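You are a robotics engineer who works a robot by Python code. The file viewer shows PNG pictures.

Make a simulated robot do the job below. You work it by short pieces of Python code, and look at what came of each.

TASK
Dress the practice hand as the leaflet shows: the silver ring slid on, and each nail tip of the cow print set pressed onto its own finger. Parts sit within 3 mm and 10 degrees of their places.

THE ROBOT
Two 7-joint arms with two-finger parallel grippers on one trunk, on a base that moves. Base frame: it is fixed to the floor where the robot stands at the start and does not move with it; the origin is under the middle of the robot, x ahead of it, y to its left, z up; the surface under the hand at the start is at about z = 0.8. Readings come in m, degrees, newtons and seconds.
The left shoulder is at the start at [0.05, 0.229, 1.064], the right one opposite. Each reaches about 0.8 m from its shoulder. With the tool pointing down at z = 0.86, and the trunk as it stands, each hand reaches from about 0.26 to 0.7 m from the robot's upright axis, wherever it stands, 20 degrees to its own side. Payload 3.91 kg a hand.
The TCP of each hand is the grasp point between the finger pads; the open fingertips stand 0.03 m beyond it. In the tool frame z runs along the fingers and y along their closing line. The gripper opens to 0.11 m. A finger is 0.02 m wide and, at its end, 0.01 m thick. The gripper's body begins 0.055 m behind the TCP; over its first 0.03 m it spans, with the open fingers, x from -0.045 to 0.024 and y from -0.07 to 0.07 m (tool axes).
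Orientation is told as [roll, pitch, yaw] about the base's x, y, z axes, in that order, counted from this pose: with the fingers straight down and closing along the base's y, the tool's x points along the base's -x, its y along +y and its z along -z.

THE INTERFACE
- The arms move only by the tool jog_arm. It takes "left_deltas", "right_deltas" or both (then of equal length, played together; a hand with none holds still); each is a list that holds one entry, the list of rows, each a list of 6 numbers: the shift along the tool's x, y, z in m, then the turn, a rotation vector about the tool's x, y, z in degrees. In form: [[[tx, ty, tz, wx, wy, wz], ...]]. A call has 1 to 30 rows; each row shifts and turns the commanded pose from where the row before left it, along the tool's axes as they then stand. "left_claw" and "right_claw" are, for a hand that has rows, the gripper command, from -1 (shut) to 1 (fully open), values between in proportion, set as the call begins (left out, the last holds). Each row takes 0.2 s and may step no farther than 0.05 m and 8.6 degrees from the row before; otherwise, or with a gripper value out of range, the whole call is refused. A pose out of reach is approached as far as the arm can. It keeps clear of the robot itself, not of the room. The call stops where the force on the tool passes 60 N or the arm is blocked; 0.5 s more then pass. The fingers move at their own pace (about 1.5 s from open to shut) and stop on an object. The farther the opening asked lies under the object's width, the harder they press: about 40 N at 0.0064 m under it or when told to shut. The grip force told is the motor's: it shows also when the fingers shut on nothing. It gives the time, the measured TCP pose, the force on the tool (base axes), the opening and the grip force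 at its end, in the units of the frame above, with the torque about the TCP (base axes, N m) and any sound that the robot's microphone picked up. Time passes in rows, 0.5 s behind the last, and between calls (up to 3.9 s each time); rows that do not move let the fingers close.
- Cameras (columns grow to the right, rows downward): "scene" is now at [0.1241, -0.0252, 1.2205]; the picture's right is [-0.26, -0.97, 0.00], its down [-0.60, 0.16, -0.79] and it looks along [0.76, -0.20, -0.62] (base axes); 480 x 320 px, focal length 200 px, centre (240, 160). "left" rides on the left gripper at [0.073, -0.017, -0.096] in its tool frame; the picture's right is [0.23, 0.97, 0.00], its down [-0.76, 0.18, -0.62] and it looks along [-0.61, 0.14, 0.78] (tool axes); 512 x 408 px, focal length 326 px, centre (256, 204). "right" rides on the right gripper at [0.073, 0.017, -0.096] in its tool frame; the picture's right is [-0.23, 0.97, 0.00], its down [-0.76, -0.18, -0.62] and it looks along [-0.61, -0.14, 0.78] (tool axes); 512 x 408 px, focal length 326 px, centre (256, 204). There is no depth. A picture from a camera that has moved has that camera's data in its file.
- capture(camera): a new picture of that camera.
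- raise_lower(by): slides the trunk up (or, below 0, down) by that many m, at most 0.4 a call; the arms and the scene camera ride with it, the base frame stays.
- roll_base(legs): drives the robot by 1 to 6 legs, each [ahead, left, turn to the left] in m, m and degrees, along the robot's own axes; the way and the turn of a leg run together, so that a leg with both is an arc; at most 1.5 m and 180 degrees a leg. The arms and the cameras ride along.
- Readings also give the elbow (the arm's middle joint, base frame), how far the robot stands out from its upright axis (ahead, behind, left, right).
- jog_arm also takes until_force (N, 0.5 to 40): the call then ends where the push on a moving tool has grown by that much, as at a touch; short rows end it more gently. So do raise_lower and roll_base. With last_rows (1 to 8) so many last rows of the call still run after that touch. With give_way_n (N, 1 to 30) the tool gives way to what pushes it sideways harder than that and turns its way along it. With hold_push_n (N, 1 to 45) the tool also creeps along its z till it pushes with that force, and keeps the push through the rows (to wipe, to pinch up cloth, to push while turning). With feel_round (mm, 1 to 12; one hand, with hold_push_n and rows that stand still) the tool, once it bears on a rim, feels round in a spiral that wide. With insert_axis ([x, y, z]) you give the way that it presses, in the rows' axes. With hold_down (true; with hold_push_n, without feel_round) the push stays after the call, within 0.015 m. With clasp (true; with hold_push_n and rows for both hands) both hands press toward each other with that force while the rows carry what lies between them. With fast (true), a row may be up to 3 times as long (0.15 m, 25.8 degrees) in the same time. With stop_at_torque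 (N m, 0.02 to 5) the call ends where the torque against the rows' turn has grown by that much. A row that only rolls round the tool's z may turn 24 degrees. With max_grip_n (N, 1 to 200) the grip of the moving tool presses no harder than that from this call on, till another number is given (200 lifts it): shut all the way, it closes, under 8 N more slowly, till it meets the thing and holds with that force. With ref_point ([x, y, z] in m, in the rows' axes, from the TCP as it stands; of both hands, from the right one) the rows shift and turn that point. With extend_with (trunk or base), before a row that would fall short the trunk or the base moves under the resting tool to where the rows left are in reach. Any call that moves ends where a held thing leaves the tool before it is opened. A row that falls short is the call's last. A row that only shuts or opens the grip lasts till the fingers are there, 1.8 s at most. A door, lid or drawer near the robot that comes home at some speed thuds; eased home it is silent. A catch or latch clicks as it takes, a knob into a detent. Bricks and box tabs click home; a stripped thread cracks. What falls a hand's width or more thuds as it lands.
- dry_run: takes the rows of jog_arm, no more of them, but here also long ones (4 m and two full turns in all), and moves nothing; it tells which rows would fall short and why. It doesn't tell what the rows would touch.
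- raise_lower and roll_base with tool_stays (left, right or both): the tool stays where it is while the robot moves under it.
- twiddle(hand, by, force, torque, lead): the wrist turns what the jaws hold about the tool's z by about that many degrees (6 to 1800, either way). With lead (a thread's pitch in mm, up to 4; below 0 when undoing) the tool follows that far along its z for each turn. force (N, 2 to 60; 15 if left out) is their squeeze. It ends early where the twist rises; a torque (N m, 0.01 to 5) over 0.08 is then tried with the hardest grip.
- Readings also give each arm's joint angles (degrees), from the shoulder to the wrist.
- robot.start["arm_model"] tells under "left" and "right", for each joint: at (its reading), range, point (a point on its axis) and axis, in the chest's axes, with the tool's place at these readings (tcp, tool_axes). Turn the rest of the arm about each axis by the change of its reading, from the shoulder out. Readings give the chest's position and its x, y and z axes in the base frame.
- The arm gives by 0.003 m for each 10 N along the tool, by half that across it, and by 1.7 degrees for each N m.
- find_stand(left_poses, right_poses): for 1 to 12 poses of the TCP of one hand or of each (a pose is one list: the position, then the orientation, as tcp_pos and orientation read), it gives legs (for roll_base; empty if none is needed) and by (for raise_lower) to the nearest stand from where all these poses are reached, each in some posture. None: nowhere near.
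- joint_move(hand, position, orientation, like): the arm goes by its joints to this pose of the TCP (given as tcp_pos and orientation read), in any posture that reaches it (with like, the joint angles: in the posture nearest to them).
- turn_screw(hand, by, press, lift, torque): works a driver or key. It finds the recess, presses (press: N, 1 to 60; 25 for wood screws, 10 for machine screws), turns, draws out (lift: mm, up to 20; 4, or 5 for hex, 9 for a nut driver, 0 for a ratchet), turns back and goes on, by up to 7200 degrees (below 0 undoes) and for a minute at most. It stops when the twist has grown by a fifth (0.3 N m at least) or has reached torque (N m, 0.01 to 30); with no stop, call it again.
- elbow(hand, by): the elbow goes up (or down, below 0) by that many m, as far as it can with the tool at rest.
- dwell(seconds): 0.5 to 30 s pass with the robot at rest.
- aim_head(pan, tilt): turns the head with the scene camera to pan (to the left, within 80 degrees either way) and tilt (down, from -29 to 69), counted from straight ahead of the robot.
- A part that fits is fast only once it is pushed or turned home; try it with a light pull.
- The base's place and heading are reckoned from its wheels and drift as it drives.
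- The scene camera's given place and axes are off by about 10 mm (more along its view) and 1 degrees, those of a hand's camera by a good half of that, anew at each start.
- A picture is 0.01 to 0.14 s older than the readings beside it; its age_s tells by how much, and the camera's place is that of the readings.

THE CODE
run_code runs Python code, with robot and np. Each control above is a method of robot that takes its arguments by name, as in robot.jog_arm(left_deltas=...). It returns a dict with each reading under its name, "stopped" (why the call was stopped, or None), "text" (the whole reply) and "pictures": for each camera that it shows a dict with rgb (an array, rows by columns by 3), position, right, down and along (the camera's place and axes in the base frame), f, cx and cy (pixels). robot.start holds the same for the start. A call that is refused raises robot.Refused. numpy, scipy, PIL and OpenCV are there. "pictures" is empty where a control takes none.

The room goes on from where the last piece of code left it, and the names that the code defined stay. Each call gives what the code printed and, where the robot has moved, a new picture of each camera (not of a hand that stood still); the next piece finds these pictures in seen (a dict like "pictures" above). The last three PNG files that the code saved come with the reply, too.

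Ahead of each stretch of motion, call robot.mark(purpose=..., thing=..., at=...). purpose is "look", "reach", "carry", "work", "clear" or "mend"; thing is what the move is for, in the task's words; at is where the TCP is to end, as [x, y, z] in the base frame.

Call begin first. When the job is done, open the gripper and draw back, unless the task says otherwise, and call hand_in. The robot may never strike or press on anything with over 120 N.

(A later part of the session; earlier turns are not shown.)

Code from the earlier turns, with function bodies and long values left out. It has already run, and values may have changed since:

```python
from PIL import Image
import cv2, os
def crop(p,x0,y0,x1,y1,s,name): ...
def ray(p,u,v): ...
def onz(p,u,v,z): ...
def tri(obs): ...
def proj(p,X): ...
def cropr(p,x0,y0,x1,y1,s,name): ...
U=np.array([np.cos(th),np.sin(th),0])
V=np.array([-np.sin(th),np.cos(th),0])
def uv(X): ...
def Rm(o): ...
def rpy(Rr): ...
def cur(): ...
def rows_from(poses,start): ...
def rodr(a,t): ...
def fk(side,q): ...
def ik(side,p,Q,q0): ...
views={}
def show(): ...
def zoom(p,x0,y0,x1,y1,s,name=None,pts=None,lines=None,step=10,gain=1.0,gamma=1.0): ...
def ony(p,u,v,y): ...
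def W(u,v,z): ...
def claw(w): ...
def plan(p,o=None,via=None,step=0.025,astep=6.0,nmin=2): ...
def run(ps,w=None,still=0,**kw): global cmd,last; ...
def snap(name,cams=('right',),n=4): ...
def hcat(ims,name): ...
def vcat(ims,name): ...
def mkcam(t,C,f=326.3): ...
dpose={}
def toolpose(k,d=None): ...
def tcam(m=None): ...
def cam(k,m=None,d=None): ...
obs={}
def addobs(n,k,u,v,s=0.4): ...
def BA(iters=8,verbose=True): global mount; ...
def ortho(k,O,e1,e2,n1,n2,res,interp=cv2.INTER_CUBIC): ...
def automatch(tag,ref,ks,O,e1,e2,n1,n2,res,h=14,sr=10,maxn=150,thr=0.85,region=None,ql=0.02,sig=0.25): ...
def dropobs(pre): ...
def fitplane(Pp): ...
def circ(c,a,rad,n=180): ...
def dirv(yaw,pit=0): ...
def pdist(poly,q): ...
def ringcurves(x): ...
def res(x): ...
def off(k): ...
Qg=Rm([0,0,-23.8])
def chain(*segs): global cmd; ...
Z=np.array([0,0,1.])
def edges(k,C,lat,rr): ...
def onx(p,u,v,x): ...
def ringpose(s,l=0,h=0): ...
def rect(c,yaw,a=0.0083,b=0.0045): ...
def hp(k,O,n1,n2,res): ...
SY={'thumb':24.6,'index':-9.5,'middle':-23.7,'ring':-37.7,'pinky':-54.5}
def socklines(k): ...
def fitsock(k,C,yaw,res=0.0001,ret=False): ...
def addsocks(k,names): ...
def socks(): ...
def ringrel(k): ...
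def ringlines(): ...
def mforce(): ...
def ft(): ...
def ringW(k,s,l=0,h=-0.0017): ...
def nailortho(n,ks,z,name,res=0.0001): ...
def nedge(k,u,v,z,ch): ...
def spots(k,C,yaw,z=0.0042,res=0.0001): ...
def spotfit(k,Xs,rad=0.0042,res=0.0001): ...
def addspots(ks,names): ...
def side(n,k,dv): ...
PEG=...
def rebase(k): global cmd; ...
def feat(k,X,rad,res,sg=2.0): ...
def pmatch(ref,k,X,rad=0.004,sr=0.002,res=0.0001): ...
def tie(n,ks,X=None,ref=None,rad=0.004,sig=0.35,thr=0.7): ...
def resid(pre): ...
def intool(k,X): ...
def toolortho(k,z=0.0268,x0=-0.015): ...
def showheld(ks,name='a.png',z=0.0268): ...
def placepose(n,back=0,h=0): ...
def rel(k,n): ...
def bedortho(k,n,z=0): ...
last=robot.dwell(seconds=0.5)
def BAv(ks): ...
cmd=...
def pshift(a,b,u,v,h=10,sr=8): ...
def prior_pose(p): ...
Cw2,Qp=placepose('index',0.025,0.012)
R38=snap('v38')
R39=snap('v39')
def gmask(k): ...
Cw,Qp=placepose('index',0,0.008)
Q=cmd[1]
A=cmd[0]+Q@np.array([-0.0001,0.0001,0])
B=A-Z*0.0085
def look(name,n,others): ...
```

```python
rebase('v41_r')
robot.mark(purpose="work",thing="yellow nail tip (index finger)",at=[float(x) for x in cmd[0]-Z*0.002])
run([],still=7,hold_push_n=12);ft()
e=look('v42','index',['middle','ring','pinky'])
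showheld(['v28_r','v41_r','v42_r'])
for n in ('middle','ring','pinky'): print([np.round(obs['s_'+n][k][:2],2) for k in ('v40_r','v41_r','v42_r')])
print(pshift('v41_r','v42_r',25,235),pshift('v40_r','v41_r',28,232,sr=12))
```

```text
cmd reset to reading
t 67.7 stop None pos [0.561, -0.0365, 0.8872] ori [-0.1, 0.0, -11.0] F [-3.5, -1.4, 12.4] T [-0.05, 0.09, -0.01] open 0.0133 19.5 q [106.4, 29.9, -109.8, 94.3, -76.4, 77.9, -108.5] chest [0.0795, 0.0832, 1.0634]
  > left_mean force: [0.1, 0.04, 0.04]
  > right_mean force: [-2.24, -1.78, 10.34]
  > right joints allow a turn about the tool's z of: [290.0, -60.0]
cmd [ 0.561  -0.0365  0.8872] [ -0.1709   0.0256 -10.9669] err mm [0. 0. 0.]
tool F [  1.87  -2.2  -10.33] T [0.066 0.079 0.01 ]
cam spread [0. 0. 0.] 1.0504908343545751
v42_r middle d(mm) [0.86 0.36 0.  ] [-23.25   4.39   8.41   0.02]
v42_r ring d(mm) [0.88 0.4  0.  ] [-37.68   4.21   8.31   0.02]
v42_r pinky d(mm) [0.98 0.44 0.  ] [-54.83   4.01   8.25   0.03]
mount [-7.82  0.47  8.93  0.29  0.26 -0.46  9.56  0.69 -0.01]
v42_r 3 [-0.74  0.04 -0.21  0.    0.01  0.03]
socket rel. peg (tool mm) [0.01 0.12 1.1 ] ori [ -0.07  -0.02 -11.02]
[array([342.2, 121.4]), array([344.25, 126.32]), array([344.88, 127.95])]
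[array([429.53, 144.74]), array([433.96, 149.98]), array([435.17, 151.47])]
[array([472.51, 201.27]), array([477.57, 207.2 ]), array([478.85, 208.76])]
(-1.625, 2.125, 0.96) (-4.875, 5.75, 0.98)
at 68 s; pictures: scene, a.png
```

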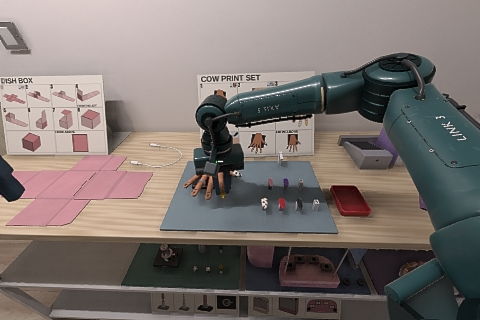

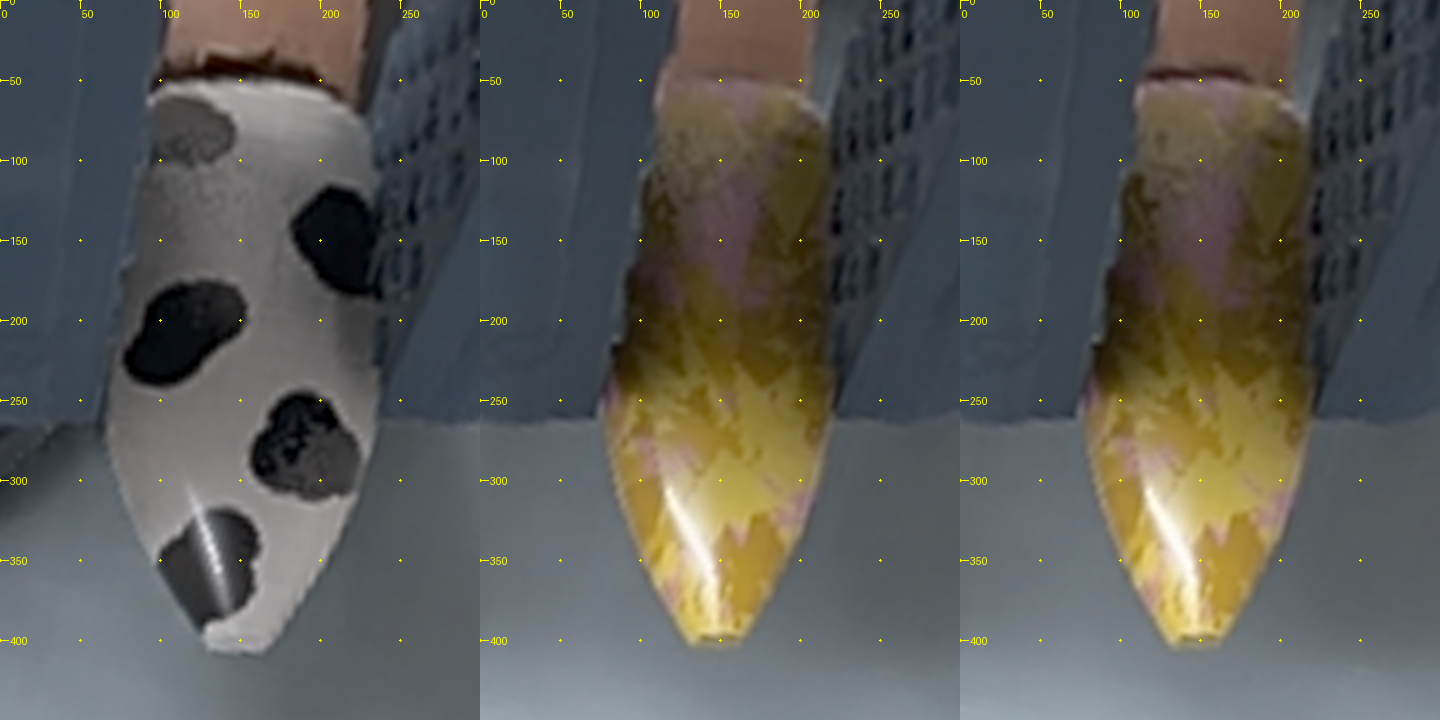

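```python
Q=cmd[1];g=cmd[0].copy();d=-Z*0.004+np.array([-0.0008,-0.0004,0])
robot.mark(purpose="work",thing="yellow nail tip (index finger)",at=list(last['right_tcp_pos']))
run([(g+d*i/2,Q) for i in (1,2)],still=3);ft()
e=look('v43','index',['middle','ring','pinky'])
showheld(['v41_r','v42_r','v43_r'])
for n in ('middle','ring','pinky'): print([np.round(obs['s_'+n][k][:2],2) for k in ('v41_r','v42_r','v43_r')])
print(pshift('v42_r','v43_r',25,235))
```

```text
t 68.7 stop None pos [0.5579, -0.035, 0.8856] ori [-0.1, -0.5, -11.0] F [-4.2, -2.1, 17.0] T [-0.18, -0.04, -0.05] open 0.0133 19.6 q [106.3, 29.9, -110.0, 94.9, -77.0, 77.5, -107.8] chest [0.0792, 0.0834, 1.0634]
  > left_mean force: [-0.12, -0.13, -0.01]
  > right_mean force: [-3.9, -0.26, 16.94]
  > right joints allow a turn about the tool's z of: [290.0, -60.0]
cmd [ 0.5602 -0.0369  0.8832] [ -0.1709   0.0256 -10.9669] err mm [-2.3  1.9  2.4]
tool F [  3.79  -1.05 -16.94] T [ 0.169 -0.073  0.05 ]
cam spread [0. 0. 0.] 3.082326452716503
v43_r middle d(mm) [-1.77 -0.3   0.  ] [-22.82   4.31   8.26   0.02]
v43_r ring d(mm) [-1.82 -0.94  0.  ] [-36.36   4.16   8.18   0.02]
v43_r pinky d(mm) [-1.73 -0.83  0.  ] [-52.76   4.02   8.15   0.03]
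mount [-7.87  0.47  8.91  0.29  0.29 -0.47  9.56  0.69 -0.01]
v43_r 3 [ 1.25 -0.42  0.82 -0.02  0.04  0.09]
socket rel. peg (tool mm) [ 0.87 -0.24 -0.12] ori [ -0.09  -0.47 -10.95]
[array([344.25, 126.32]), array([344.88, 127.95]), array([344.66, 127.5 ])]
[array([433.96, 149.98]), array([435.17, 151.47]), array([434.95, 151.17])]
[array([477.57, 207.2 ]), array([478.85, 208.76]), array([479.18, 209.07])]
(-0.125, 2.25, 0.95)
at 69 s; pictures: scene, a.png
```

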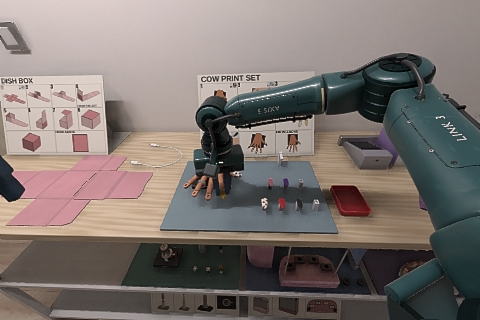

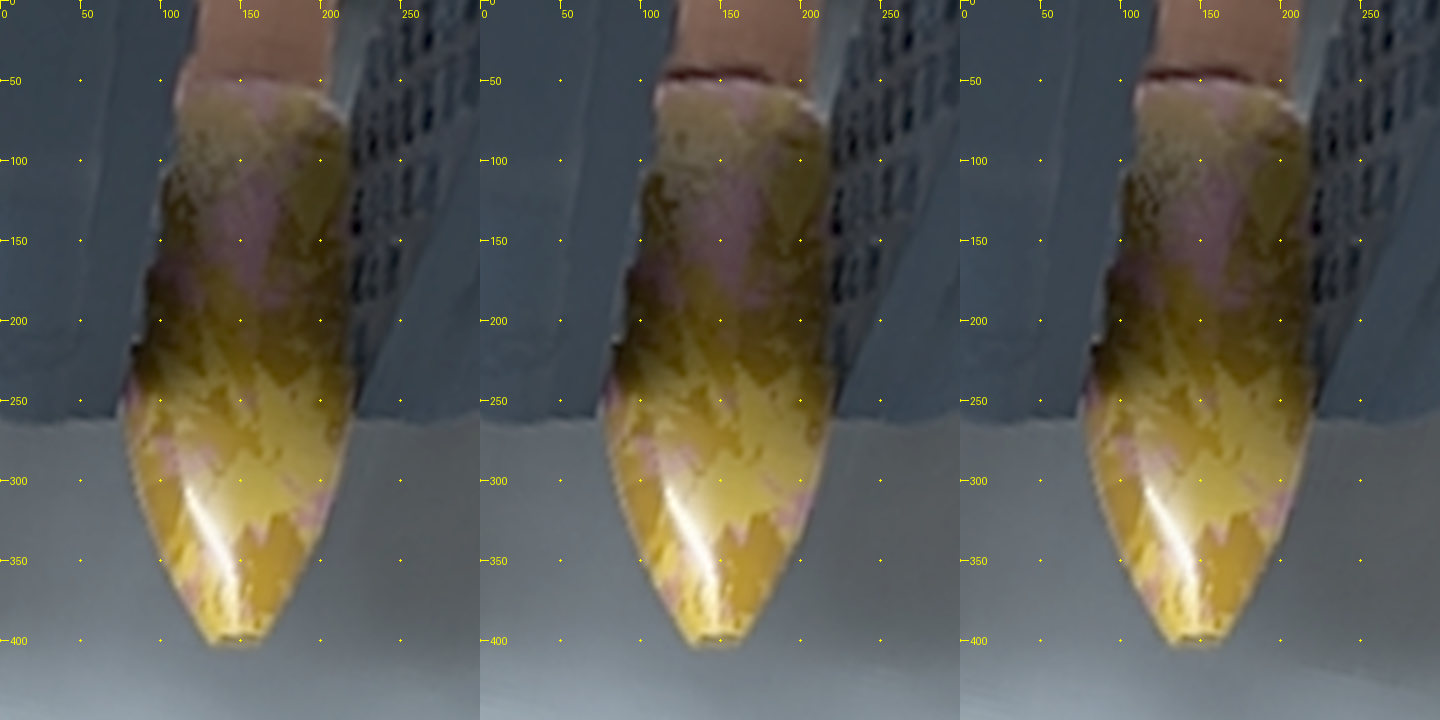

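```python
def dropview(k):
    for n in obs: obs[n].pop(k,None)
    dpose.pop(k,None)
dropview('v43_r');BA(verbose=False)
g=cmd[0].copy();d=Z*0.0117+np.array([0.0008,0.0004,0])
robot.mark(purpose="work",thing="yellow nail tip (light pull)",at=[float(x) for x in toolpose('v42_r')[0]])
run([(g+d*i/6,Q) for i in range(1,7)],still=3);ft()
e=look('v44','index',['middle','ring','pinky'])
showheld(['v41_r','v42_r','v44_r'])
for n in ('middle','ring','pinky'): print([np.round(obs['s_'+n][k][:2],2) for k in ('v41_r','v42_r','v44_r')])
print(pshift('v42_r','v44_r',25,235))
```

```text
t 70.6 stop None pos [0.5606, -0.0357, 0.8861] ori [-0.1, 0.0, -10.9] F [0.3, -0.5, -2.2] T [0.0, -0.03, 0.02] open 0.0133 20.2 q [106.4, 29.9, -109.6, 94.5, -76.5, 78.1, -108.4] chest [0.0799, 0.0846, 1.0637]
  > left_mean force: [0.17, 0.12, 0.26]
  > right_mean force: [0.24, 0.28, -2.68]
  > right joints allow a turn about the tool's z of: [290.0, -60.0]
cmd [ 0.561  -0.0365  0.8949] [ -0.1709   0.0256 -10.9669] err mm [-0.4  0.8 -8.8]
tool F [-0.18  0.33  2.68] T [-0.006 -0.03  -0.02 ]
cam spread [0. 0. 0.] 1.0660392412173203
v44_r middle d(mm) [0.25 0.47 0.  ] [-23.44   4.39   8.41   0.02]
v44_r ring d(mm) [0.32 0.76 0.  ] [-37.69   4.24   8.34   0.01]
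v44_r pinky d(mm) [0.55 1.03 0.  ] [-54.59   4.04   8.29   0.03]
mount [-7.84  0.46  8.93  0.28  0.27 -0.47  9.56  0.69 -0.01]
v44_r 3 [-0.02 -0.25 -0.67 -0.04  0.03 -0.02]
socket rel. peg (tool mm) [0.01 0.13 1.16] ori [ -0.12   0.02 -10.96]
[array([344.25, 126.32]), array([344.88, 127.95]), array([344.89, 127.98])]
[array([433.96, 149.98]), array([435.17, 151.47]), array([435.25, 151.67])]
[array([477.57, 207.2 ]), array([478.85, 208.76]), array([478.92, 209.05])]
(-0.125, -0.25, 0.99)
at 71 s; pictures: scene, a.png
```

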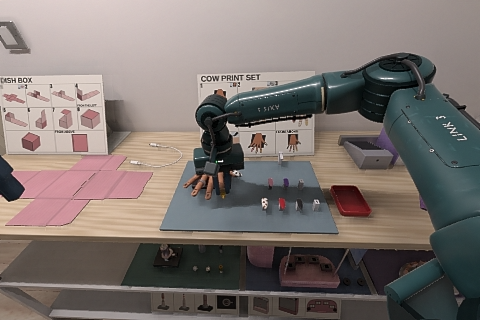

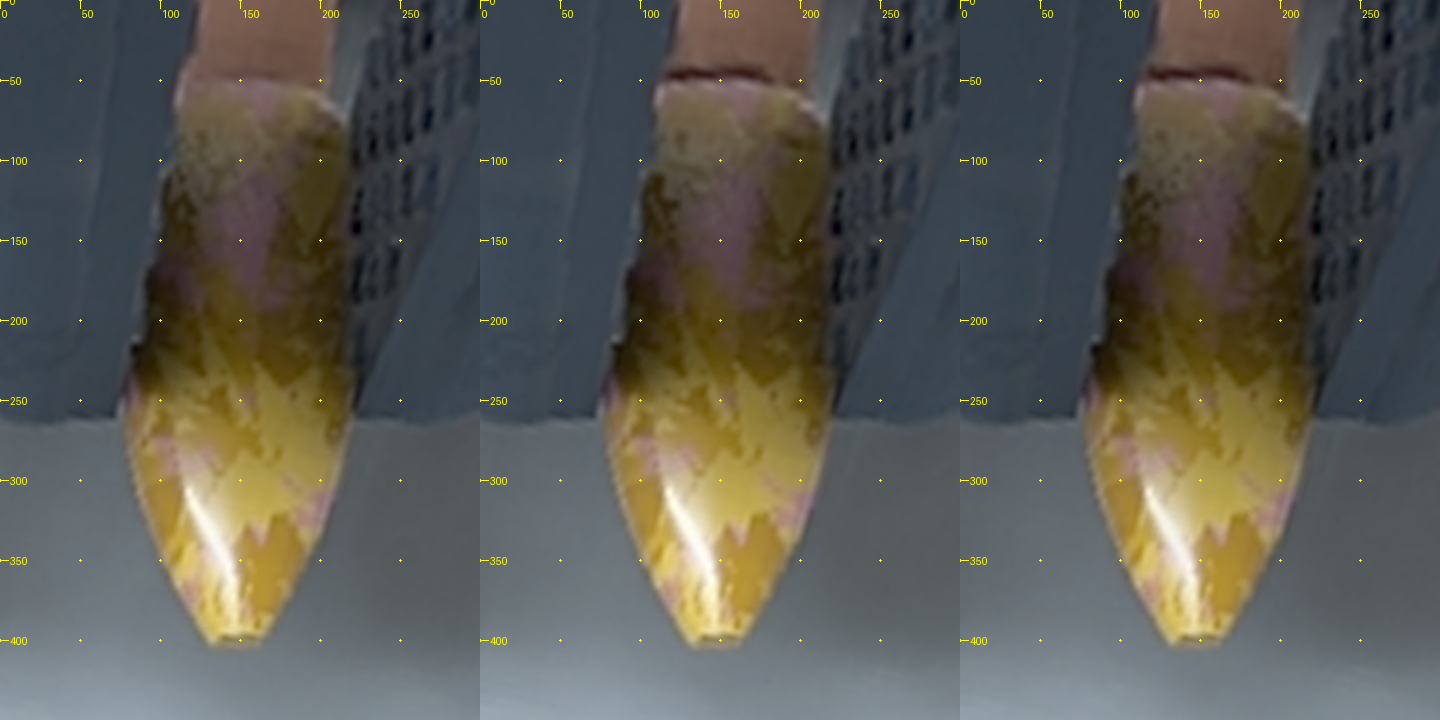

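```python
def release(k,name,thing,w=0.026):
    global cmd
    t,Q=toolpose(k);cmd=[t+Z*0.0014,Q];g=cmd[0].copy();B=g+Z*0.018
    robot.mark(purpose="clear",thing=thing,at=[float(x) for x in B])
    run([(g,Q),(g+Z*0.004,Q),(g+Z*0.011,Q),(B,Q)],w=w);snap(name);return B
dropview('v42_r')
B=release('v44_r','v45',"yellow nail tip (index finger)")
addsocks('v45_r',['middle','ring','pinky']);addspots(['v45_r'],['b1','b2','b3']);BAv(['v45_r']);rebase('v45_r')
pegT0=np.array([-0.0015,0,0.0288])
Cw=PEG['brown']-Qg@pegT0+Z*0.022
robot.mark(purpose="reach",thing="brown cow print nail tip (middle finger)",at=[float(x) for x in Cw])
run(plan(Cw,Qg,via=[B+Z*0.008-0.02*V,Cw+Z*0.025+0.01*V],step=0.022))
R46=snap('v46')
addspots(['v46_r'],['b1','b2','b3']);addsocks('v46_r',['middle'])
for n in ('t_red_base','t_black_tip','t_pink_tip','t_purple_tip','n_cow1','n_cow2'): tie(n,['v46_r'],thr=.6)
BAv(['v46_r']);print(intool('v46_r',PEG['brown'])*1000);resid('p_');resid('n_')
hcat([nailortho('brown',['v46_r'],0.8395,None),bedortho('v45_r','index',0.0025),bedortho('v46_r','index',0.0025),bedortho('v46_r','thumb',0.0025)],'a.png');
```

```text
t 72.0 stop None pos [0.5612, -0.0355, 0.906] ori [0.0, -0.1, -11.0] F [-0.4, 0.3, 0.5] T [-0.01, -0.02, 0.0] open 0.0263 0.0 q [107.9, 30.1, -108.3, 94.1, -75.0, 80.2, -108.8] chest [0.0797, 0.0847, 1.0637]
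  > right joints allow a turn about the tool's z of: [290.0, -60.0]
cmd [ 0.5609 -0.0359  0.9069] [ -0.1237   0.0172 -10.9628] err mm [ 0.3405  0.4032 -0.8594]
cam spread [0. 0. 0.] 5.7784320108251634
v45_r middle d(mm) [0.12 0.28 0.  ] [-23.51   4.37   8.32   0.02]
v45_r ring d(mm) [0.17 0.32 0.  ] [-37.42   4.23   8.27   0.02]
v45_r pinky d(mm) [0.29 0.4  0.  ] [-54.92   4.02   8.23   0.02]
v45_r b1 [ 0.1 -0.1]; v45_r b2 [ 0.2 -0.1]; 
mount [-7.85  0.47  8.93  0.28  0.27 -0.46  9.56  0.69 -0.02]
v45_r 5 [-0.11 -0.17 -0.3   0.02  0.01  0.02]
t 73.6 stop None pos [0.5035, -0.1322, 0.8874] ori [-0.1, 0.3, -23.8] F [0.5, 0.3, -0.4] T [-0.01, 0.0, 0.0] open 0.0263 0.0 q [111.4, 50.4, -113.6, 112.2, -79.8, 78.9, -98.2] chest [0.0799, 0.0843, 1.0624]
  > right joints allow a turn about the tool's z of: [270.0, -70.0]
cmd [ 0.5039 -0.1324  0.8878] [  0.    0.  -23.8] err mm [-0.4182  0.2144 -0.4   ]
cam spread [0. 0. 0.] 10.500189887152779
v46_r b1 [ 0.5 -0.1]; v46_r b2 [ 0.4 -0.1]; v46_r b3 [ 0.3 -0.2]; 
v46_r middle hidden
mount [-7.85  0.48  8.93  0.29  0.27 -0.47  9.56  0.69 -0.02]
v46_r 3 [-0.22  0.22 -0.23  0.    0.   -0.  ]
[-2.3448 -0.5463 51.5168]
p_b1 [0.5075 0.0857 0.8421] {'v1': (-0.0, 0.1), 'v8': (-0.0, 0.1), 'v9': (-0.2, -0.1), 'v20': (-0.0, 0.0), 'v38': (0.0, 0.1), 'v39': (0.1, 0.1), 'v45': (0.1, -0.0), 'v46': (-0.1, -0.2)}
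p_b2 [0.5203 0.0858 0.8415] {'v1': (0.0, 0.1), 'v7': (-0.1, -0.1), 'v8': (-0.0, 0.1), 'v9': (0.2, 0.1), 'v20': (0.1, -0.0), 'v38': (-0.1, -0.0), 'v39': (0.0, 0.1), 'v40': (0.0, -0.1), 'v45': (-0.0, -0.1), 'v46': (-0.1, 0.0)}
p_b3 [0.5003 0.0798 0.8416] {'v1': (-0.0, 0.3), 'v8': (-0.1, -0.1), 'v20': (-0.0, 0.1), 'v38': (0.0, -0.0), 'v39': (-0.1, -0.3), 'v46': (0.1, 0.1)}
n_cow1 [0.5978 0.1613 0.8634] {'v32': (-0.1, 0.1), 'v33': (0.1, -0.1)}
n_cow2 [0.5988 0.1512 0.8633] {'v32': (0.1, -0.1), 'v33': (-0.1, 0.1)}
at 74 s; pictures: scene, right, a.png
```

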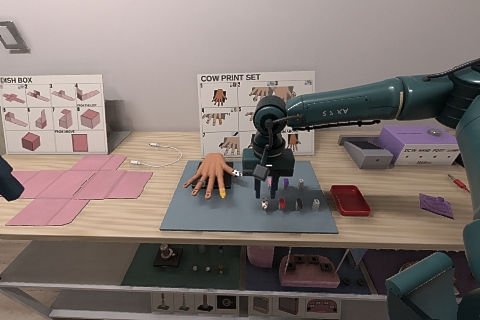

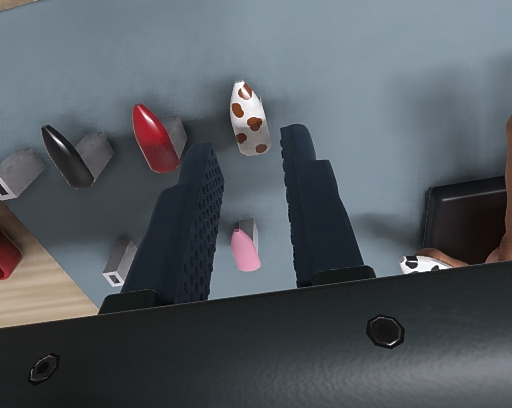

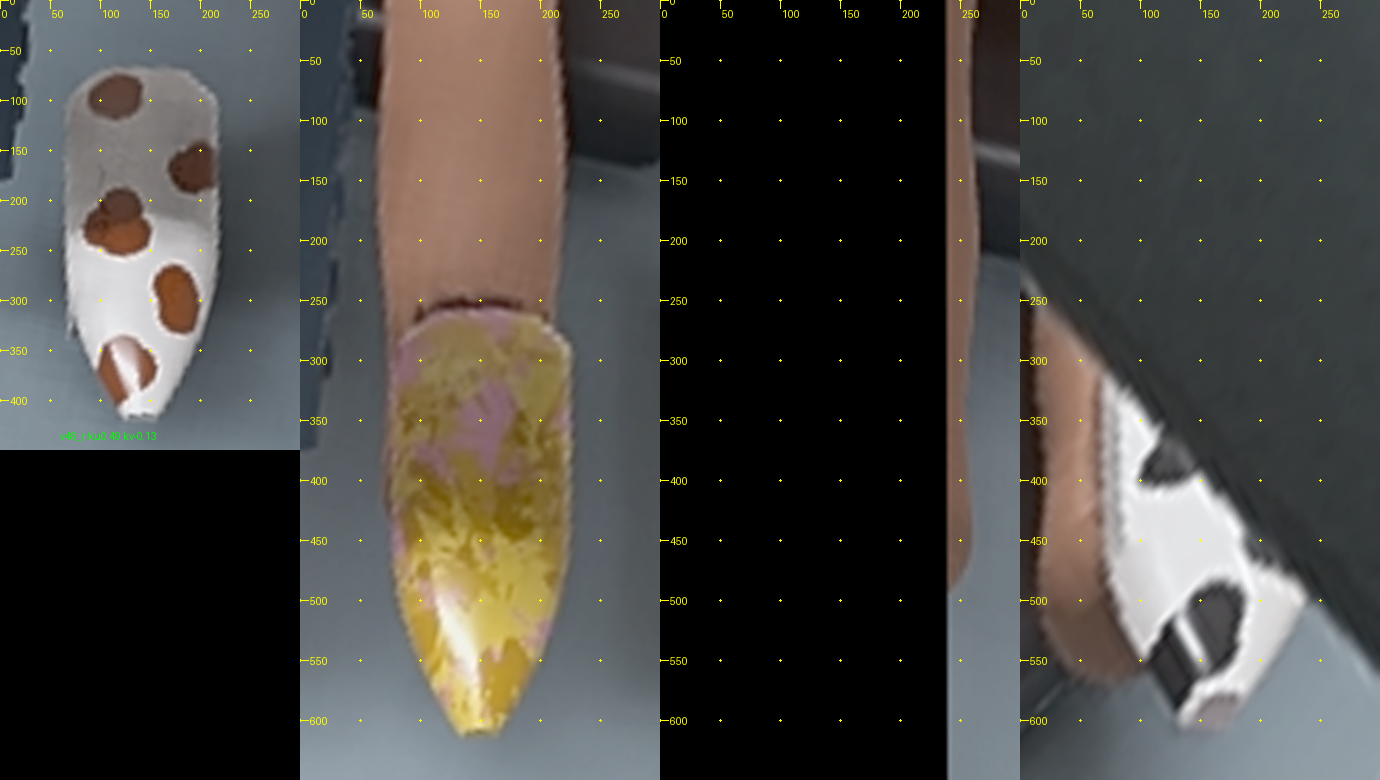

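```python
PEG['brown']=W(0.516,0.0829,0.837)
rebase('v46_r');G=PEG['brown']-Qg@(pegT0+[0,0,0.0002])
robot.mark(purpose="reach",thing="brown cow print nail tip (middle finger)",at=[float(x) for x in G])
run(plan(G,Qg,step=0.009),w=0.023)
R47=snap('v47');addspots(['v47_r'],['b1','b2','b3'])
for nm,X,rad in [('t46_red',PEG['red']-0.024*U+Z*0.002,.004),('t46_black',PEG['black']-0.024*U+Z*0.002,.004),('t46_blackb',PEG['black']+0.005*U+Z*0.003,.008),('t46_b4',W(0.5145,0.0785,0.8412),.004)]: tie(nm,['v47_r','v38_r','v20_r'],X,'v46_r',rad=rad,thr=.6,sig=.4)
BAv(['v46_r','v47_r']);print(intool('v47_r',PEG['brown'])*1000,intool('v23_r',PEG['cow'])*1000,intool('v36_r',PEG['yellow'])*1000,fk('right',R47['q'])[0])
showheld(['v23_r','v36_r','v47_r'])
```

```text
t 74.5 stop None pos [0.5049, -0.1322, 0.8653] ori [-0.1, -0.4, -23.8] F [-0.4, -0.9, 0.3] T [0.02, -0.02, 0.01] open 0.0235 0.1 q [108.8, 50.2, -114.7, 112.4, -82.9, 76.4, -97.4] chest [0.08, 0.0842, 1.0624]
  > right joints allow a turn about the tool's z of: [270.0, -70.0]
cmd [ 0.5042 -0.1318  0.866 ] [  0.    0.  -23.8] err mm [ 0.6993 -0.4261 -0.7   ]
cam spread [0. 0. 0.] 7.8975119995915035
v47_r b3 [ 0.7 -0. ]; 
t46_red ['v47 0.94 [ 0.7 -0.1]', 'v38 0.81 [0.2 0.3]', 'v20 0.80 [0.1 0.5]']
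t46_black ['v47 0.89 [ 0.6 -0.2]', 'v20 0.72 [0.1 1.2]']
t46_blackb ['v47 0.62 [ 1.  -0.3]']
t46_b4 ['v47 0.79 [ 0.8 -0.1]', 'v38 0.67 [-0.  -0.3]', 'v20 0.61 [-0.   0.2]']
mount [-7.88  0.52  8.95  0.31  0.29 -0.46  9.56  0.68 -0.02]
v46_r 7 [-0.02  0.08 -0.65  0.01 -0.01  0.01]
v47_r 5 [-0.38  0.09 -0.49 -0.01  0.    0.02]
[-1.1598  0.3107 28.6548] [-1.403  -0.6714 29.6561] [-1.6334 -0.1674 30.6498] [ 0.4232 -0.2169 -0.1978]
at 75 s; pictures: scene, right, a.png
```

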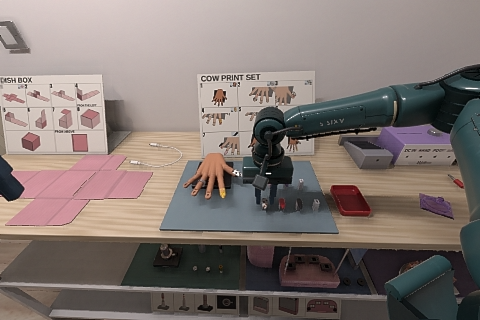

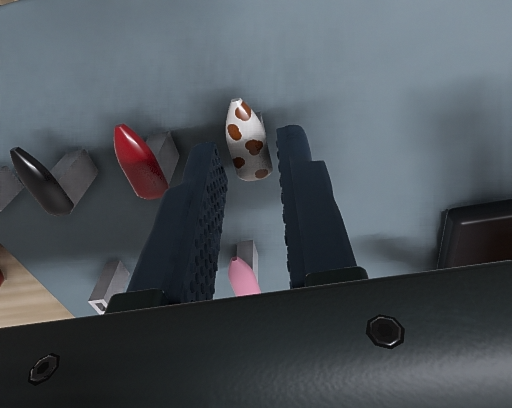

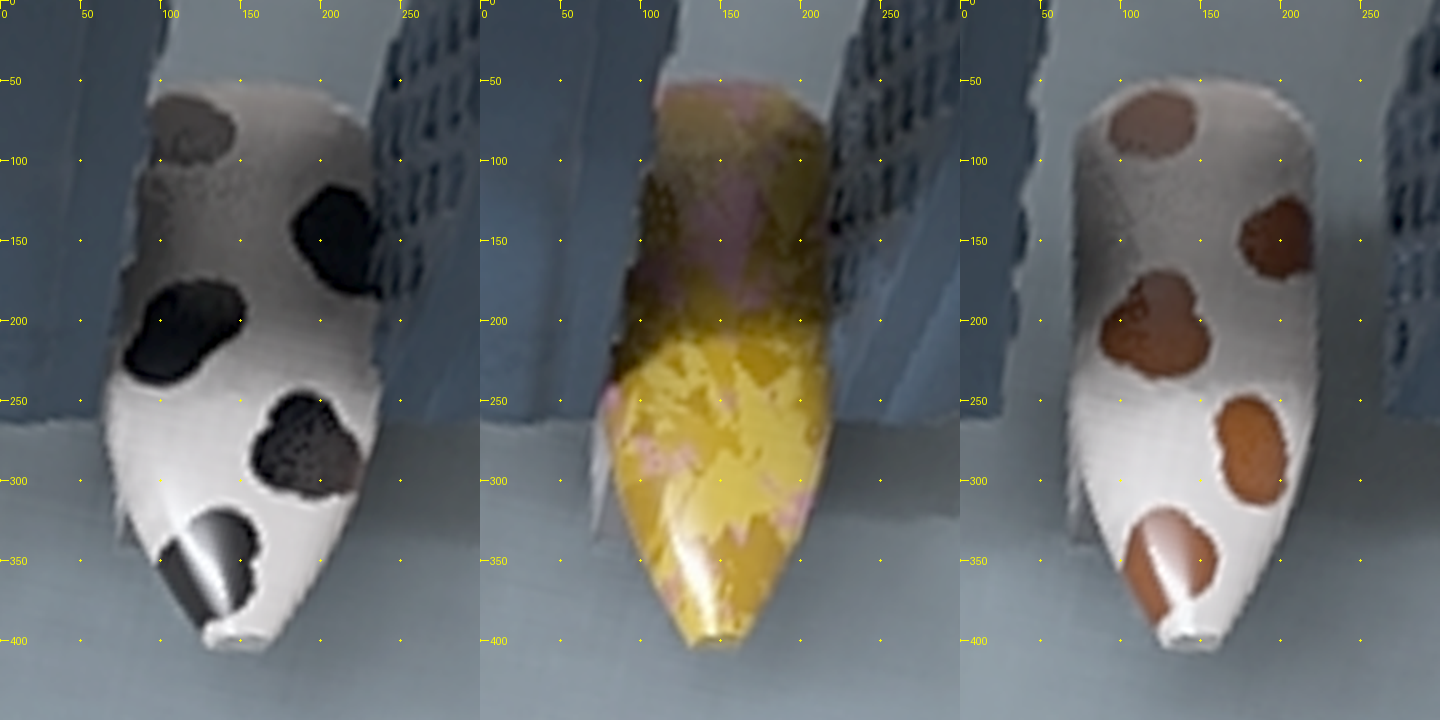

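```python
def pick_carry(tag,thing,finger,dy,lo,hi):
    global cmd
    g=cmd[0]+Qg@np.array([0,dy,0])
    robot.mark(purpose="reach",thing=thing,at=[float(x) for x in g])
    run([(g,Qg)],w=0.0,still=3,max_grip_n=20);ft();snap(tag+'a')
    if not lo<last['right_opening']<hi: print('unexpected opening');return False
    B=g+Z*0.012;Cw,Qp=placepose(finger,0,0.010)
    robot.mark(purpose="carry",thing=thing,at=[float(x) for x in Cw])
    ps=[(g+Z*0.003,Qg),(g+Z*0.007,Qg),(B,Qg)]
    v1=B.copy();v1[2]=0.928;v2=Cw.copy();v2[2]=0.935
    c0=cmd;cmd=[B,Qg];ps+=plan(Cw,Qp,via=[v1,v2],step=0.02);cmd=c0
    print(np.round([uv(p)*1000 for p,_ in ps]).tolist())
    dr=robot.dry_run(right_deltas=[rows_from(ps,cmd)]);print(dr['text'])
    if 'every row' not in dr['text']: return False
    run(ps);return True
pegT=np.array([-0.0012,0,0.0286])
if pick_carry('v48',"brown cow print nail tip (middle finger)",'middle',0.0003,0.013,0.0158):
    e=look('v49','middle',['ring','pinky'])
    showheld(['v47_r','v48a_r','v49_r'])
```

```text
t 76.1 stop None pos [0.5051, -0.1319, 0.8656] ori [-0.1, -0.4, -23.7] F [-0.4, -0.1, -0.6] T [0.0, 0.0, 0.01] open 0.014 18.9 q [108.8, 50.2, -114.7, 112.4, -82.9, 76.4, -97.4] chest [0.0799, 0.0843, 1.0624]
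  > left_mean force: [-0.09, 0.35, -0.21]
  > right_mean force: [0.16, -0.05, -0.02]
  > right joints allow a turn about the tool's z of: [270.0, -70.0]
cmd [ 0.5043 -0.1315  0.866 ] [  0.    0.  -23.8] err mm [ 0.7783 -0.4006 -0.4   ]
tool F [-0.17  0.02  0.02] T [ 0.    0.   -0.01]
cam spread [0. 0. 0.] 3.8263442095588234
[[514.0, 83.0, 869.0], [514.0, 83.0, 873.0], [514.0, 83.0, 878.0], [514.0, 86.0, 890.0], [514.0, 99.0, 903.0], [514.0, 118.0, 912.0], [514.0, 141.0, 918.0], [514.0, 165.0, 921.0], [514.0, 189.0, 920.0], [514.0, 210.0, 915.0], [514.0, 225.0, 907.0], [514.0, 230.0, 895.0]]
every row is in reach
t 78.9 stop None pos [0.5615, 0.0012, 0.8956] ori [-0.2, -0.4, -23.7] F [0.5, 1.0, 0.5] T [-0.02, 0.02, 0.02] open 0.014 19.2 q [106.7, 23.6, -109.1, 91.1, -74.9, 78.1, -92.9] chest [0.0811, 0.0836, 1.0637]
  > right joints allow a turn about the tool's z of: [280.0, -80.0]
cmd [0.5634 0.003  0.895 ] [  0.    0.  -23.9] err mm [-1.871  -1.763   0.5651]
cam spread [0. 0. 0.] 6.619971979677287
v49_r ring d(mm) [-0.54 -0.33  0.  ] [-37.55   4.31   8.2    0.02]
v49_r pinky d(mm) [-0.63 -0.42  0.  ] [-54.43   4.13   8.18   0.02]
mount [-7.88  0.52  8.95  0.31  0.28 -0.46  9.56  0.68 -0.02]
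v49_r 2 [ 0.39  0.11  0.31  0.01 -0.01 -0.  ]
socket rel. peg (tool mm) [0.08 0.89 9.62] ori [ -0.15  -0.34 -23.78]
at 79 s; pictures: scene, right, a.png
```

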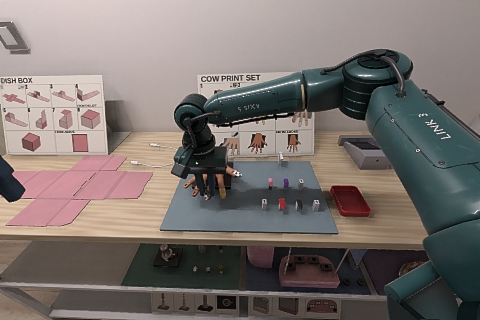

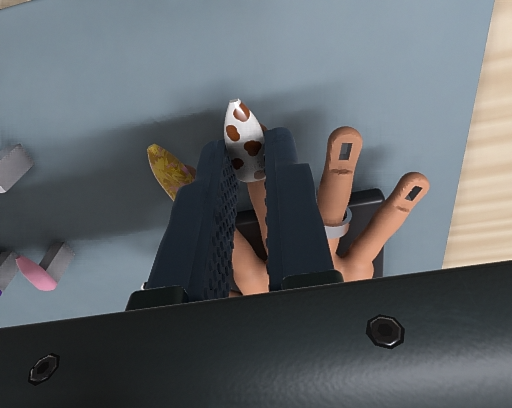

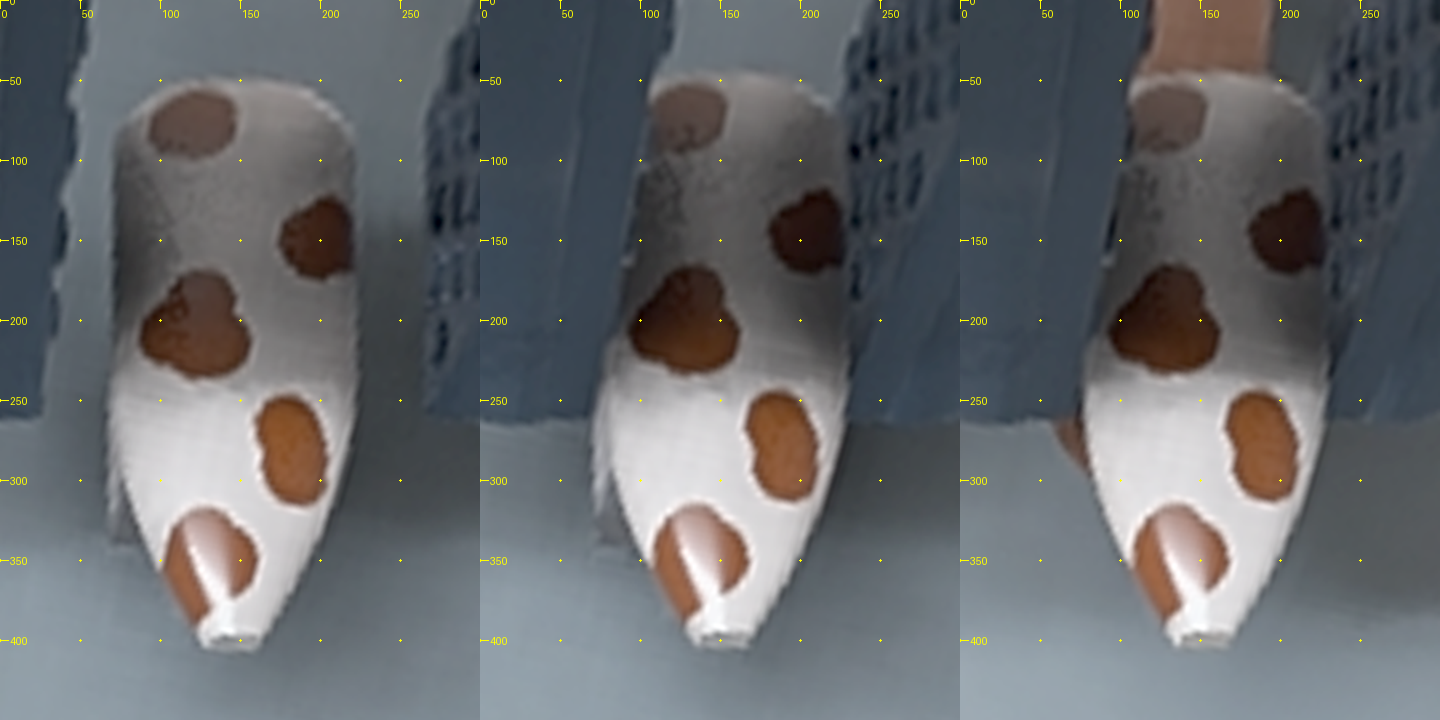

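```python
pegT=np.array([-0.00135,-0.0001,0.0283])
def lower(k,finger,thing):
    e=rel(k,finger);Q=cmd[1];t,Qa=toolpose(k);d=Qa@e
    A=cmd[0]+np.array([d[0],d[1],0]);B=A+Z*(d[2]-0.001)
    robot.mark(purpose="work",thing=thing,at=[float(x) for x in B])
    run([(A+(B-A)*s,Q) for s in (0.06,0.16,0.33,0.5,0.67,0.84,1)],until_force=5,still=2);ft()
lower('v49_r','middle',"brown cow print nail tip (middle finger)")
e=look('v50','middle',['ring','pinky'])
showheld(['v41_r','v49_r','v50_r'])
```

```text
socket rel. peg (tool mm) [0.23 0.99 9.92] ori [ -0.15  -0.34 -23.78]
cmd reset to reading
t 80.9 stop stopped in row 7 (right hand): the force on the tool changed by as much as was asked; the commanded pose now lies on the row's line, as far along as the tool got pos [0.5629, 0.0036, 0.8877] ori [-0.2, -0.4, -23.7] F [-0.1, -0.7, 0.3] T [-0.04, 0.0, 0.01] open 0.014 19.2 q [105.9, 23.4, -109.3, 90.9, -75.6, 77.4, -92.7] chest [0.081, 0.0836, 1.0636]
  > right joints allow a turn about the tool's z of: [280.0, -80.0]
  > stopped in row 7 (right hand): the force on the tool changed by as much as was asked; the commanded pose now lies on the row's line, as far along as the tool got
cmd [0.5629 0.0036 0.8877] [  0.    0.  -23.9] err mm [0. 0. 0.]
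tool F [-0.19 -0.68 -0.3 ] T [ 0.037 -0.016 -0.01 ]
cam spread [0. 0. 0.] 3.864310470281863
v50_r ring d(mm) [-0.1   0.21  0.  ] [-37.39   4.35   8.34   0.02]
v50_r pinky d(mm) [-0.08  0.18  0.  ] [-55.14   4.09   8.23   0.02]
mount [-7.88  0.52  8.95  0.31  0.28 -0.46  9.56  0.68 -0.02]
v50_r 2 [-0.02 -0.21  0.04 -0.    0.    0.01]
socket rel. peg (tool mm) [ 0.52 -0.03  2.62] ori [ -0.12  -0.36 -23.78]
at 81 s; pictures: scene, right, a.png
```

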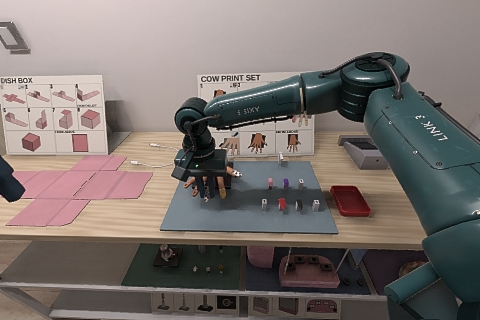

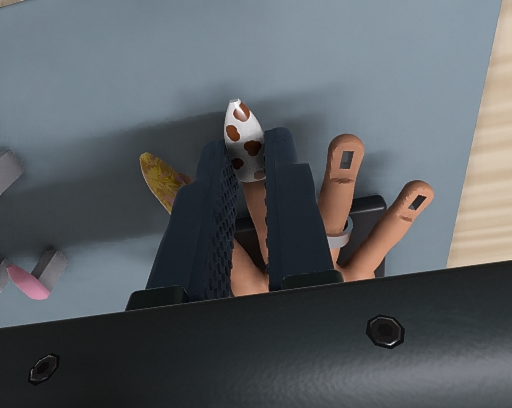

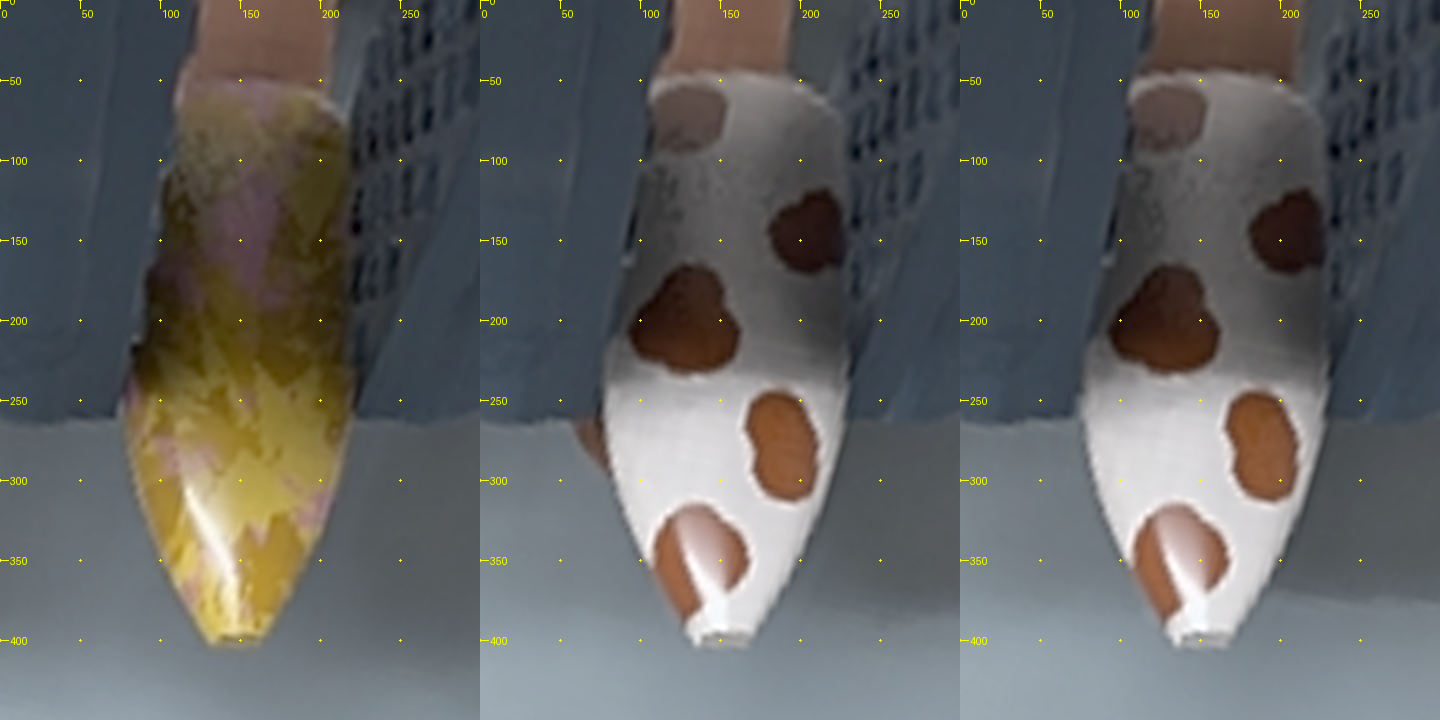

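```python
def press(k,thing,d=0.0055):
    rebase(k);Q=cmd[1];g=cmd[0].copy()
    robot.mark(purpose="work",thing=thing,at=[float(x) for x in g-Z*0.0014])
    run([(g-Z*d*i/4,Q) for i in range(1,5)],still=3);ft()
press('v50_r',"brown cow print nail tip (middle finger)")
e=look('v51','middle',['ring','pinky'])
showheld(['v42_r','v50_r','v51_r'])
for n in ('ring','pinky'): print([np.round(obs['s_'+n][k][:2],2) for k in ('v49_r','v50_r','v51_r')])
print(pshift('v49_r','v50_r',36,274,sr=12),pshift('v50_r','v51_r',28,282))
```

```text
t 82.3 stop None pos [0.5638, 0.0033, 0.8858] ori [-0.1, -0.5, -23.7] F [-2.1, -1.4, 10.3] T [-0.05, 0.02, -0.08] open 0.014 19.2 q [105.8, 23.4, -109.3, 91.0, -75.9, 77.2, -92.6] chest [0.0799, 0.0846, 1.0639]
  > left_mean force: [-0.01, 0.03, -0.13]
  > right_mean force: [-1.88, -1.63, 10.79]
  > right joints allow a turn about the tool's z of: [280.0, -80.0]
cmd [0.5636 0.0031 0.8818] [ -0.1215  -0.361  -23.7845] err mm [0.2061 0.2244 3.9722]
tool F [  0.99  -2.27 -10.79] T [ 0.054 -0.002  0.08 ]
cam spread [0. 0. 0.] 4.800152547998366
v51_r ring d(mm) [-0.37  0.48  0.  ] [-37.     4.32   8.3    0.02]
v51_r pinky d(mm) [-0.29  0.43  0.  ] [-54.41   4.12   8.22   0.02]
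mount [-7.88  0.51  8.94  0.3   0.28 -0.46  9.56  0.68 -0.03]
v51_r 2 [ 0.11 -0.54  0.07 -0.01  0.01  0.03]
socket rel. peg (tool mm) [ 1.05 -0.19  1.69] ori [ -0.04  -0.53 -23.74]
[array([345.32, 151.66]), array([346.47, 160.15]), array([346.48, 160.2 ])]
[array([413.44, 193.56]), array([417.08, 202.87]), array([417.34, 203.16])]
(-7.875, 8.75, 0.99) (-0.375, 1.25, 0.99)
at 82 s; pictures: scene, a.png
```

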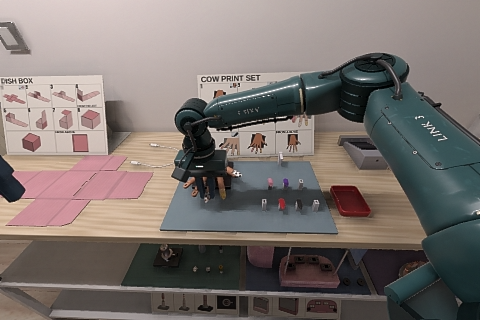

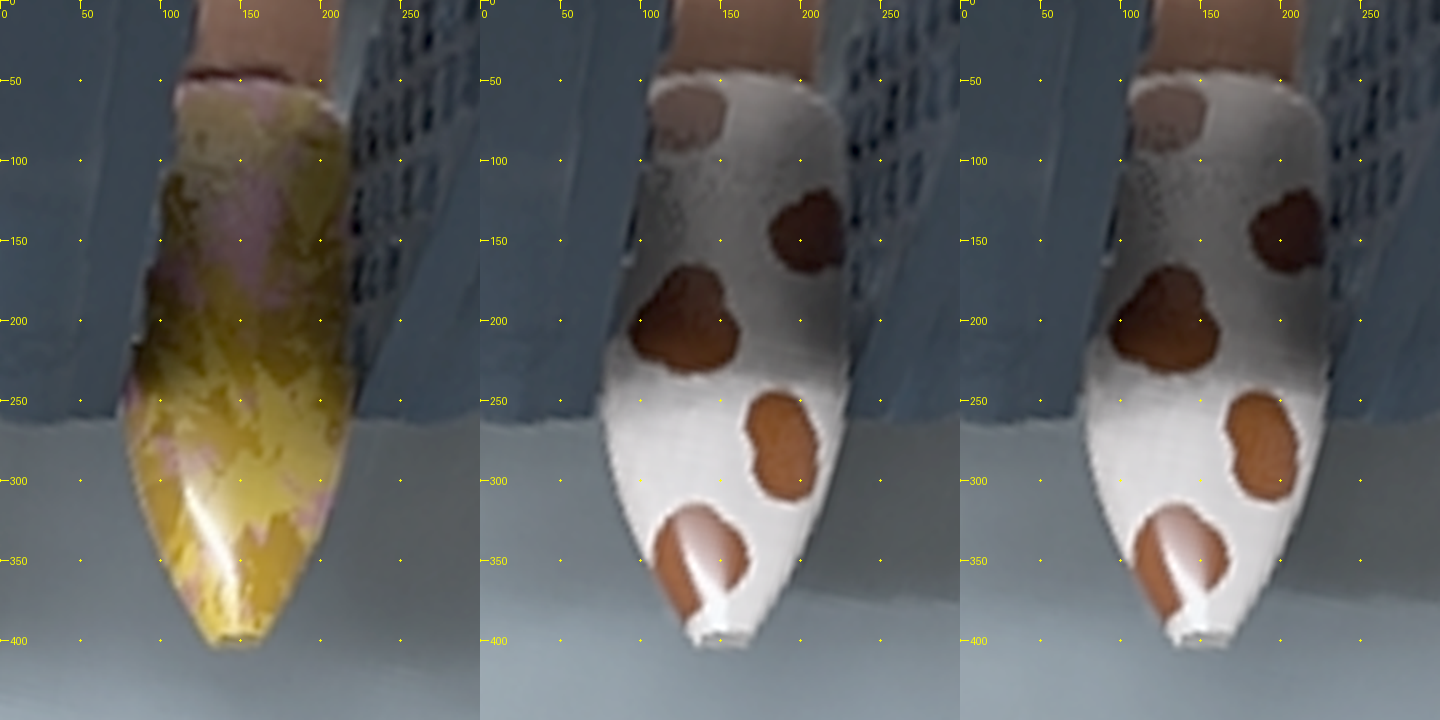

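```python
dropview('v51_r');BA(verbose=False)
Q=cmd[1];g=cmd[0].copy();A=g+Z*0.0055
robot.mark(purpose="work",thing="brown cow print nail tip (middle finger)",at=[float(x) for x in A+Z*0.005])
run([(g+Z*0.00275,Q),(A,Q)])
B=A+Z*0.011-dirv(SY['middle'])*0.0015
run([(A,Q),(A+Z*0.004,Q),(B,Q)],w=0.019)
e=look('v52','middle',['ring','pinky'])
run([],w=0.0,still=1)
C=B-Z*0.0075
run([(B+(C-B)*i/5,Q) for i in range(1,6)],until_force=4,still=2);ft()
e=look('v53','middle',['ring','pinky'])
hcat([bedortho(k,'middle',0.0025) for k in ('v50_r','v52_r','v53_r')]+[bedortho('v53_r','index',0.0025)],'a.png');
```

```text
t 82.9 stop None pos [0.5633, 0.0025, 0.8866] ori [-0.1, -0.4, -23.7] F [-0.1, -0.7, 3.3] T [0.04, 0.01, -0.01] open 0.014 19.4 q [105.9, 23.5, -109.2, 91.0, -75.8, 77.4, -92.7] chest [0.0811, 0.084, 1.0636]
  > right joints allow a turn about the tool's z of: [280.0, -80.0]
cmd [0.5636 0.0031 0.8873] [ -0.1215  -0.361  -23.7845] err mm [-0.2939 -0.5756 -0.7278]
t 84.2 stop None pos [0.5607, 0.004, 0.8979] ori [-0.1, -0.4, -23.7] F [0.0, -0.1, 0.2] T [0.02, 0.01, 0.01] open 0.019 0.1 q [106.8, 23.7, -108.4, 91.3, -75.0, 78.5, -92.5] chest [0.0812, 0.084, 1.0638]
  > right joints allow a turn about the tool's z of: [280.0, -80.0]
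cmd [0.5622 0.0037 0.8983] [ -0.1215  -0.361  -23.7845] err mm [-1.5226  0.3167 -0.4278]
cam spread [0. 0. 0.] 1.0145191865808822
v52_r ring d(mm) [0.12 0.23 0.  ] [-37.47   4.33   8.31   0.02]
v52_r pinky d(mm) [0.22 0.27 0.  ] [-54.35   4.18   8.2    0.02]
mount [-7.88  0.52  8.94  0.3   0.28 -0.46  9.56  0.68 -0.02]
v52_r 2 [-0.07 -0.16 -0.16 -0.01  0.02  0.02]
socket rel. peg (tool mm) [-1.24  0.08 13.44] ori [ -0.04  -0.39 -23.77]
t 85.2 stop None pos [0.5607, 0.004, 0.8979] ori [-0.1, -0.4, -23.7] F [-0.5, -0.9, 0.4] T [0.0, 0.01, 0.01] open 0.0 27.6 q [106.8, 23.7, -108.4, 91.2, -75.0, 78.5, -92.6] chest [0.0812, 0.084, 1.0638]
  > left_mean force: [-0.11, -0.44, 0.06]
  > right_mean force: [0.18, 0.15, -0.26]
  > right joints allow a turn about the tool's z of: [280.0, -80.0]
cmd [0.5622 0.0037 0.8983] [ -0.1215  -0.361  -23.7845] err mm [-1.5226  0.3167 -0.4278]
cmd reset to reading
t 86.6 stop stopped in row 5 (right hand): the force on the tool changed by as much as was asked; the commanded pose now lies on the row's line, as far along as the tool got pos [0.5621, 0.0033, 0.8959] ori [-0.1, -0.4, -23.7] F [0.3, -0.3, -0.2] T [0.01, -0.02, 0.0] open 0.0 30.2 q [106.5, 23.6, -108.5, 91.2, -75.2, 78.4, -92.6] chest [0.0812, 0.084, 1.0637]
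  > right joints allow a turn about the tool's z of: [280.0, -80.0]
  > stopped in row 5 (right hand): the force on the tool changed by as much as was asked; the commanded pose now lies on the row's line, as far along as the tool got
cmd [0.5621 0.0033 0.8959] [ -0.1215  -0.361  -23.7845] err mm [0. 0. 0.]
tool F [-0.39 -0.15  0.2 ] T [-0.017 -0.014  0.   ]
cam spread [0. 0. 0.] 11.815107358047385
v53_r ring d(mm) [-0.38  0.14  0.  ] [-37.55   4.33   8.28   0.02]
v53_r pinky d(mm) [-0.38  0.08  0.  ] [-54.86   4.12   8.21   0.02]
mount [-7.88  0.51  8.94  0.3   0.28 -0.46  9.56  0.68 -0.02]
v53_r 2 [ 0.19 -0.24  0.15 -0.    0.    0.01]
socket rel. peg (tool mm) [-0.75 -0.04 11.04] ori [ -0.08  -0.4  -23.74]
at 87 s; pictures: scene, right, a.png
```

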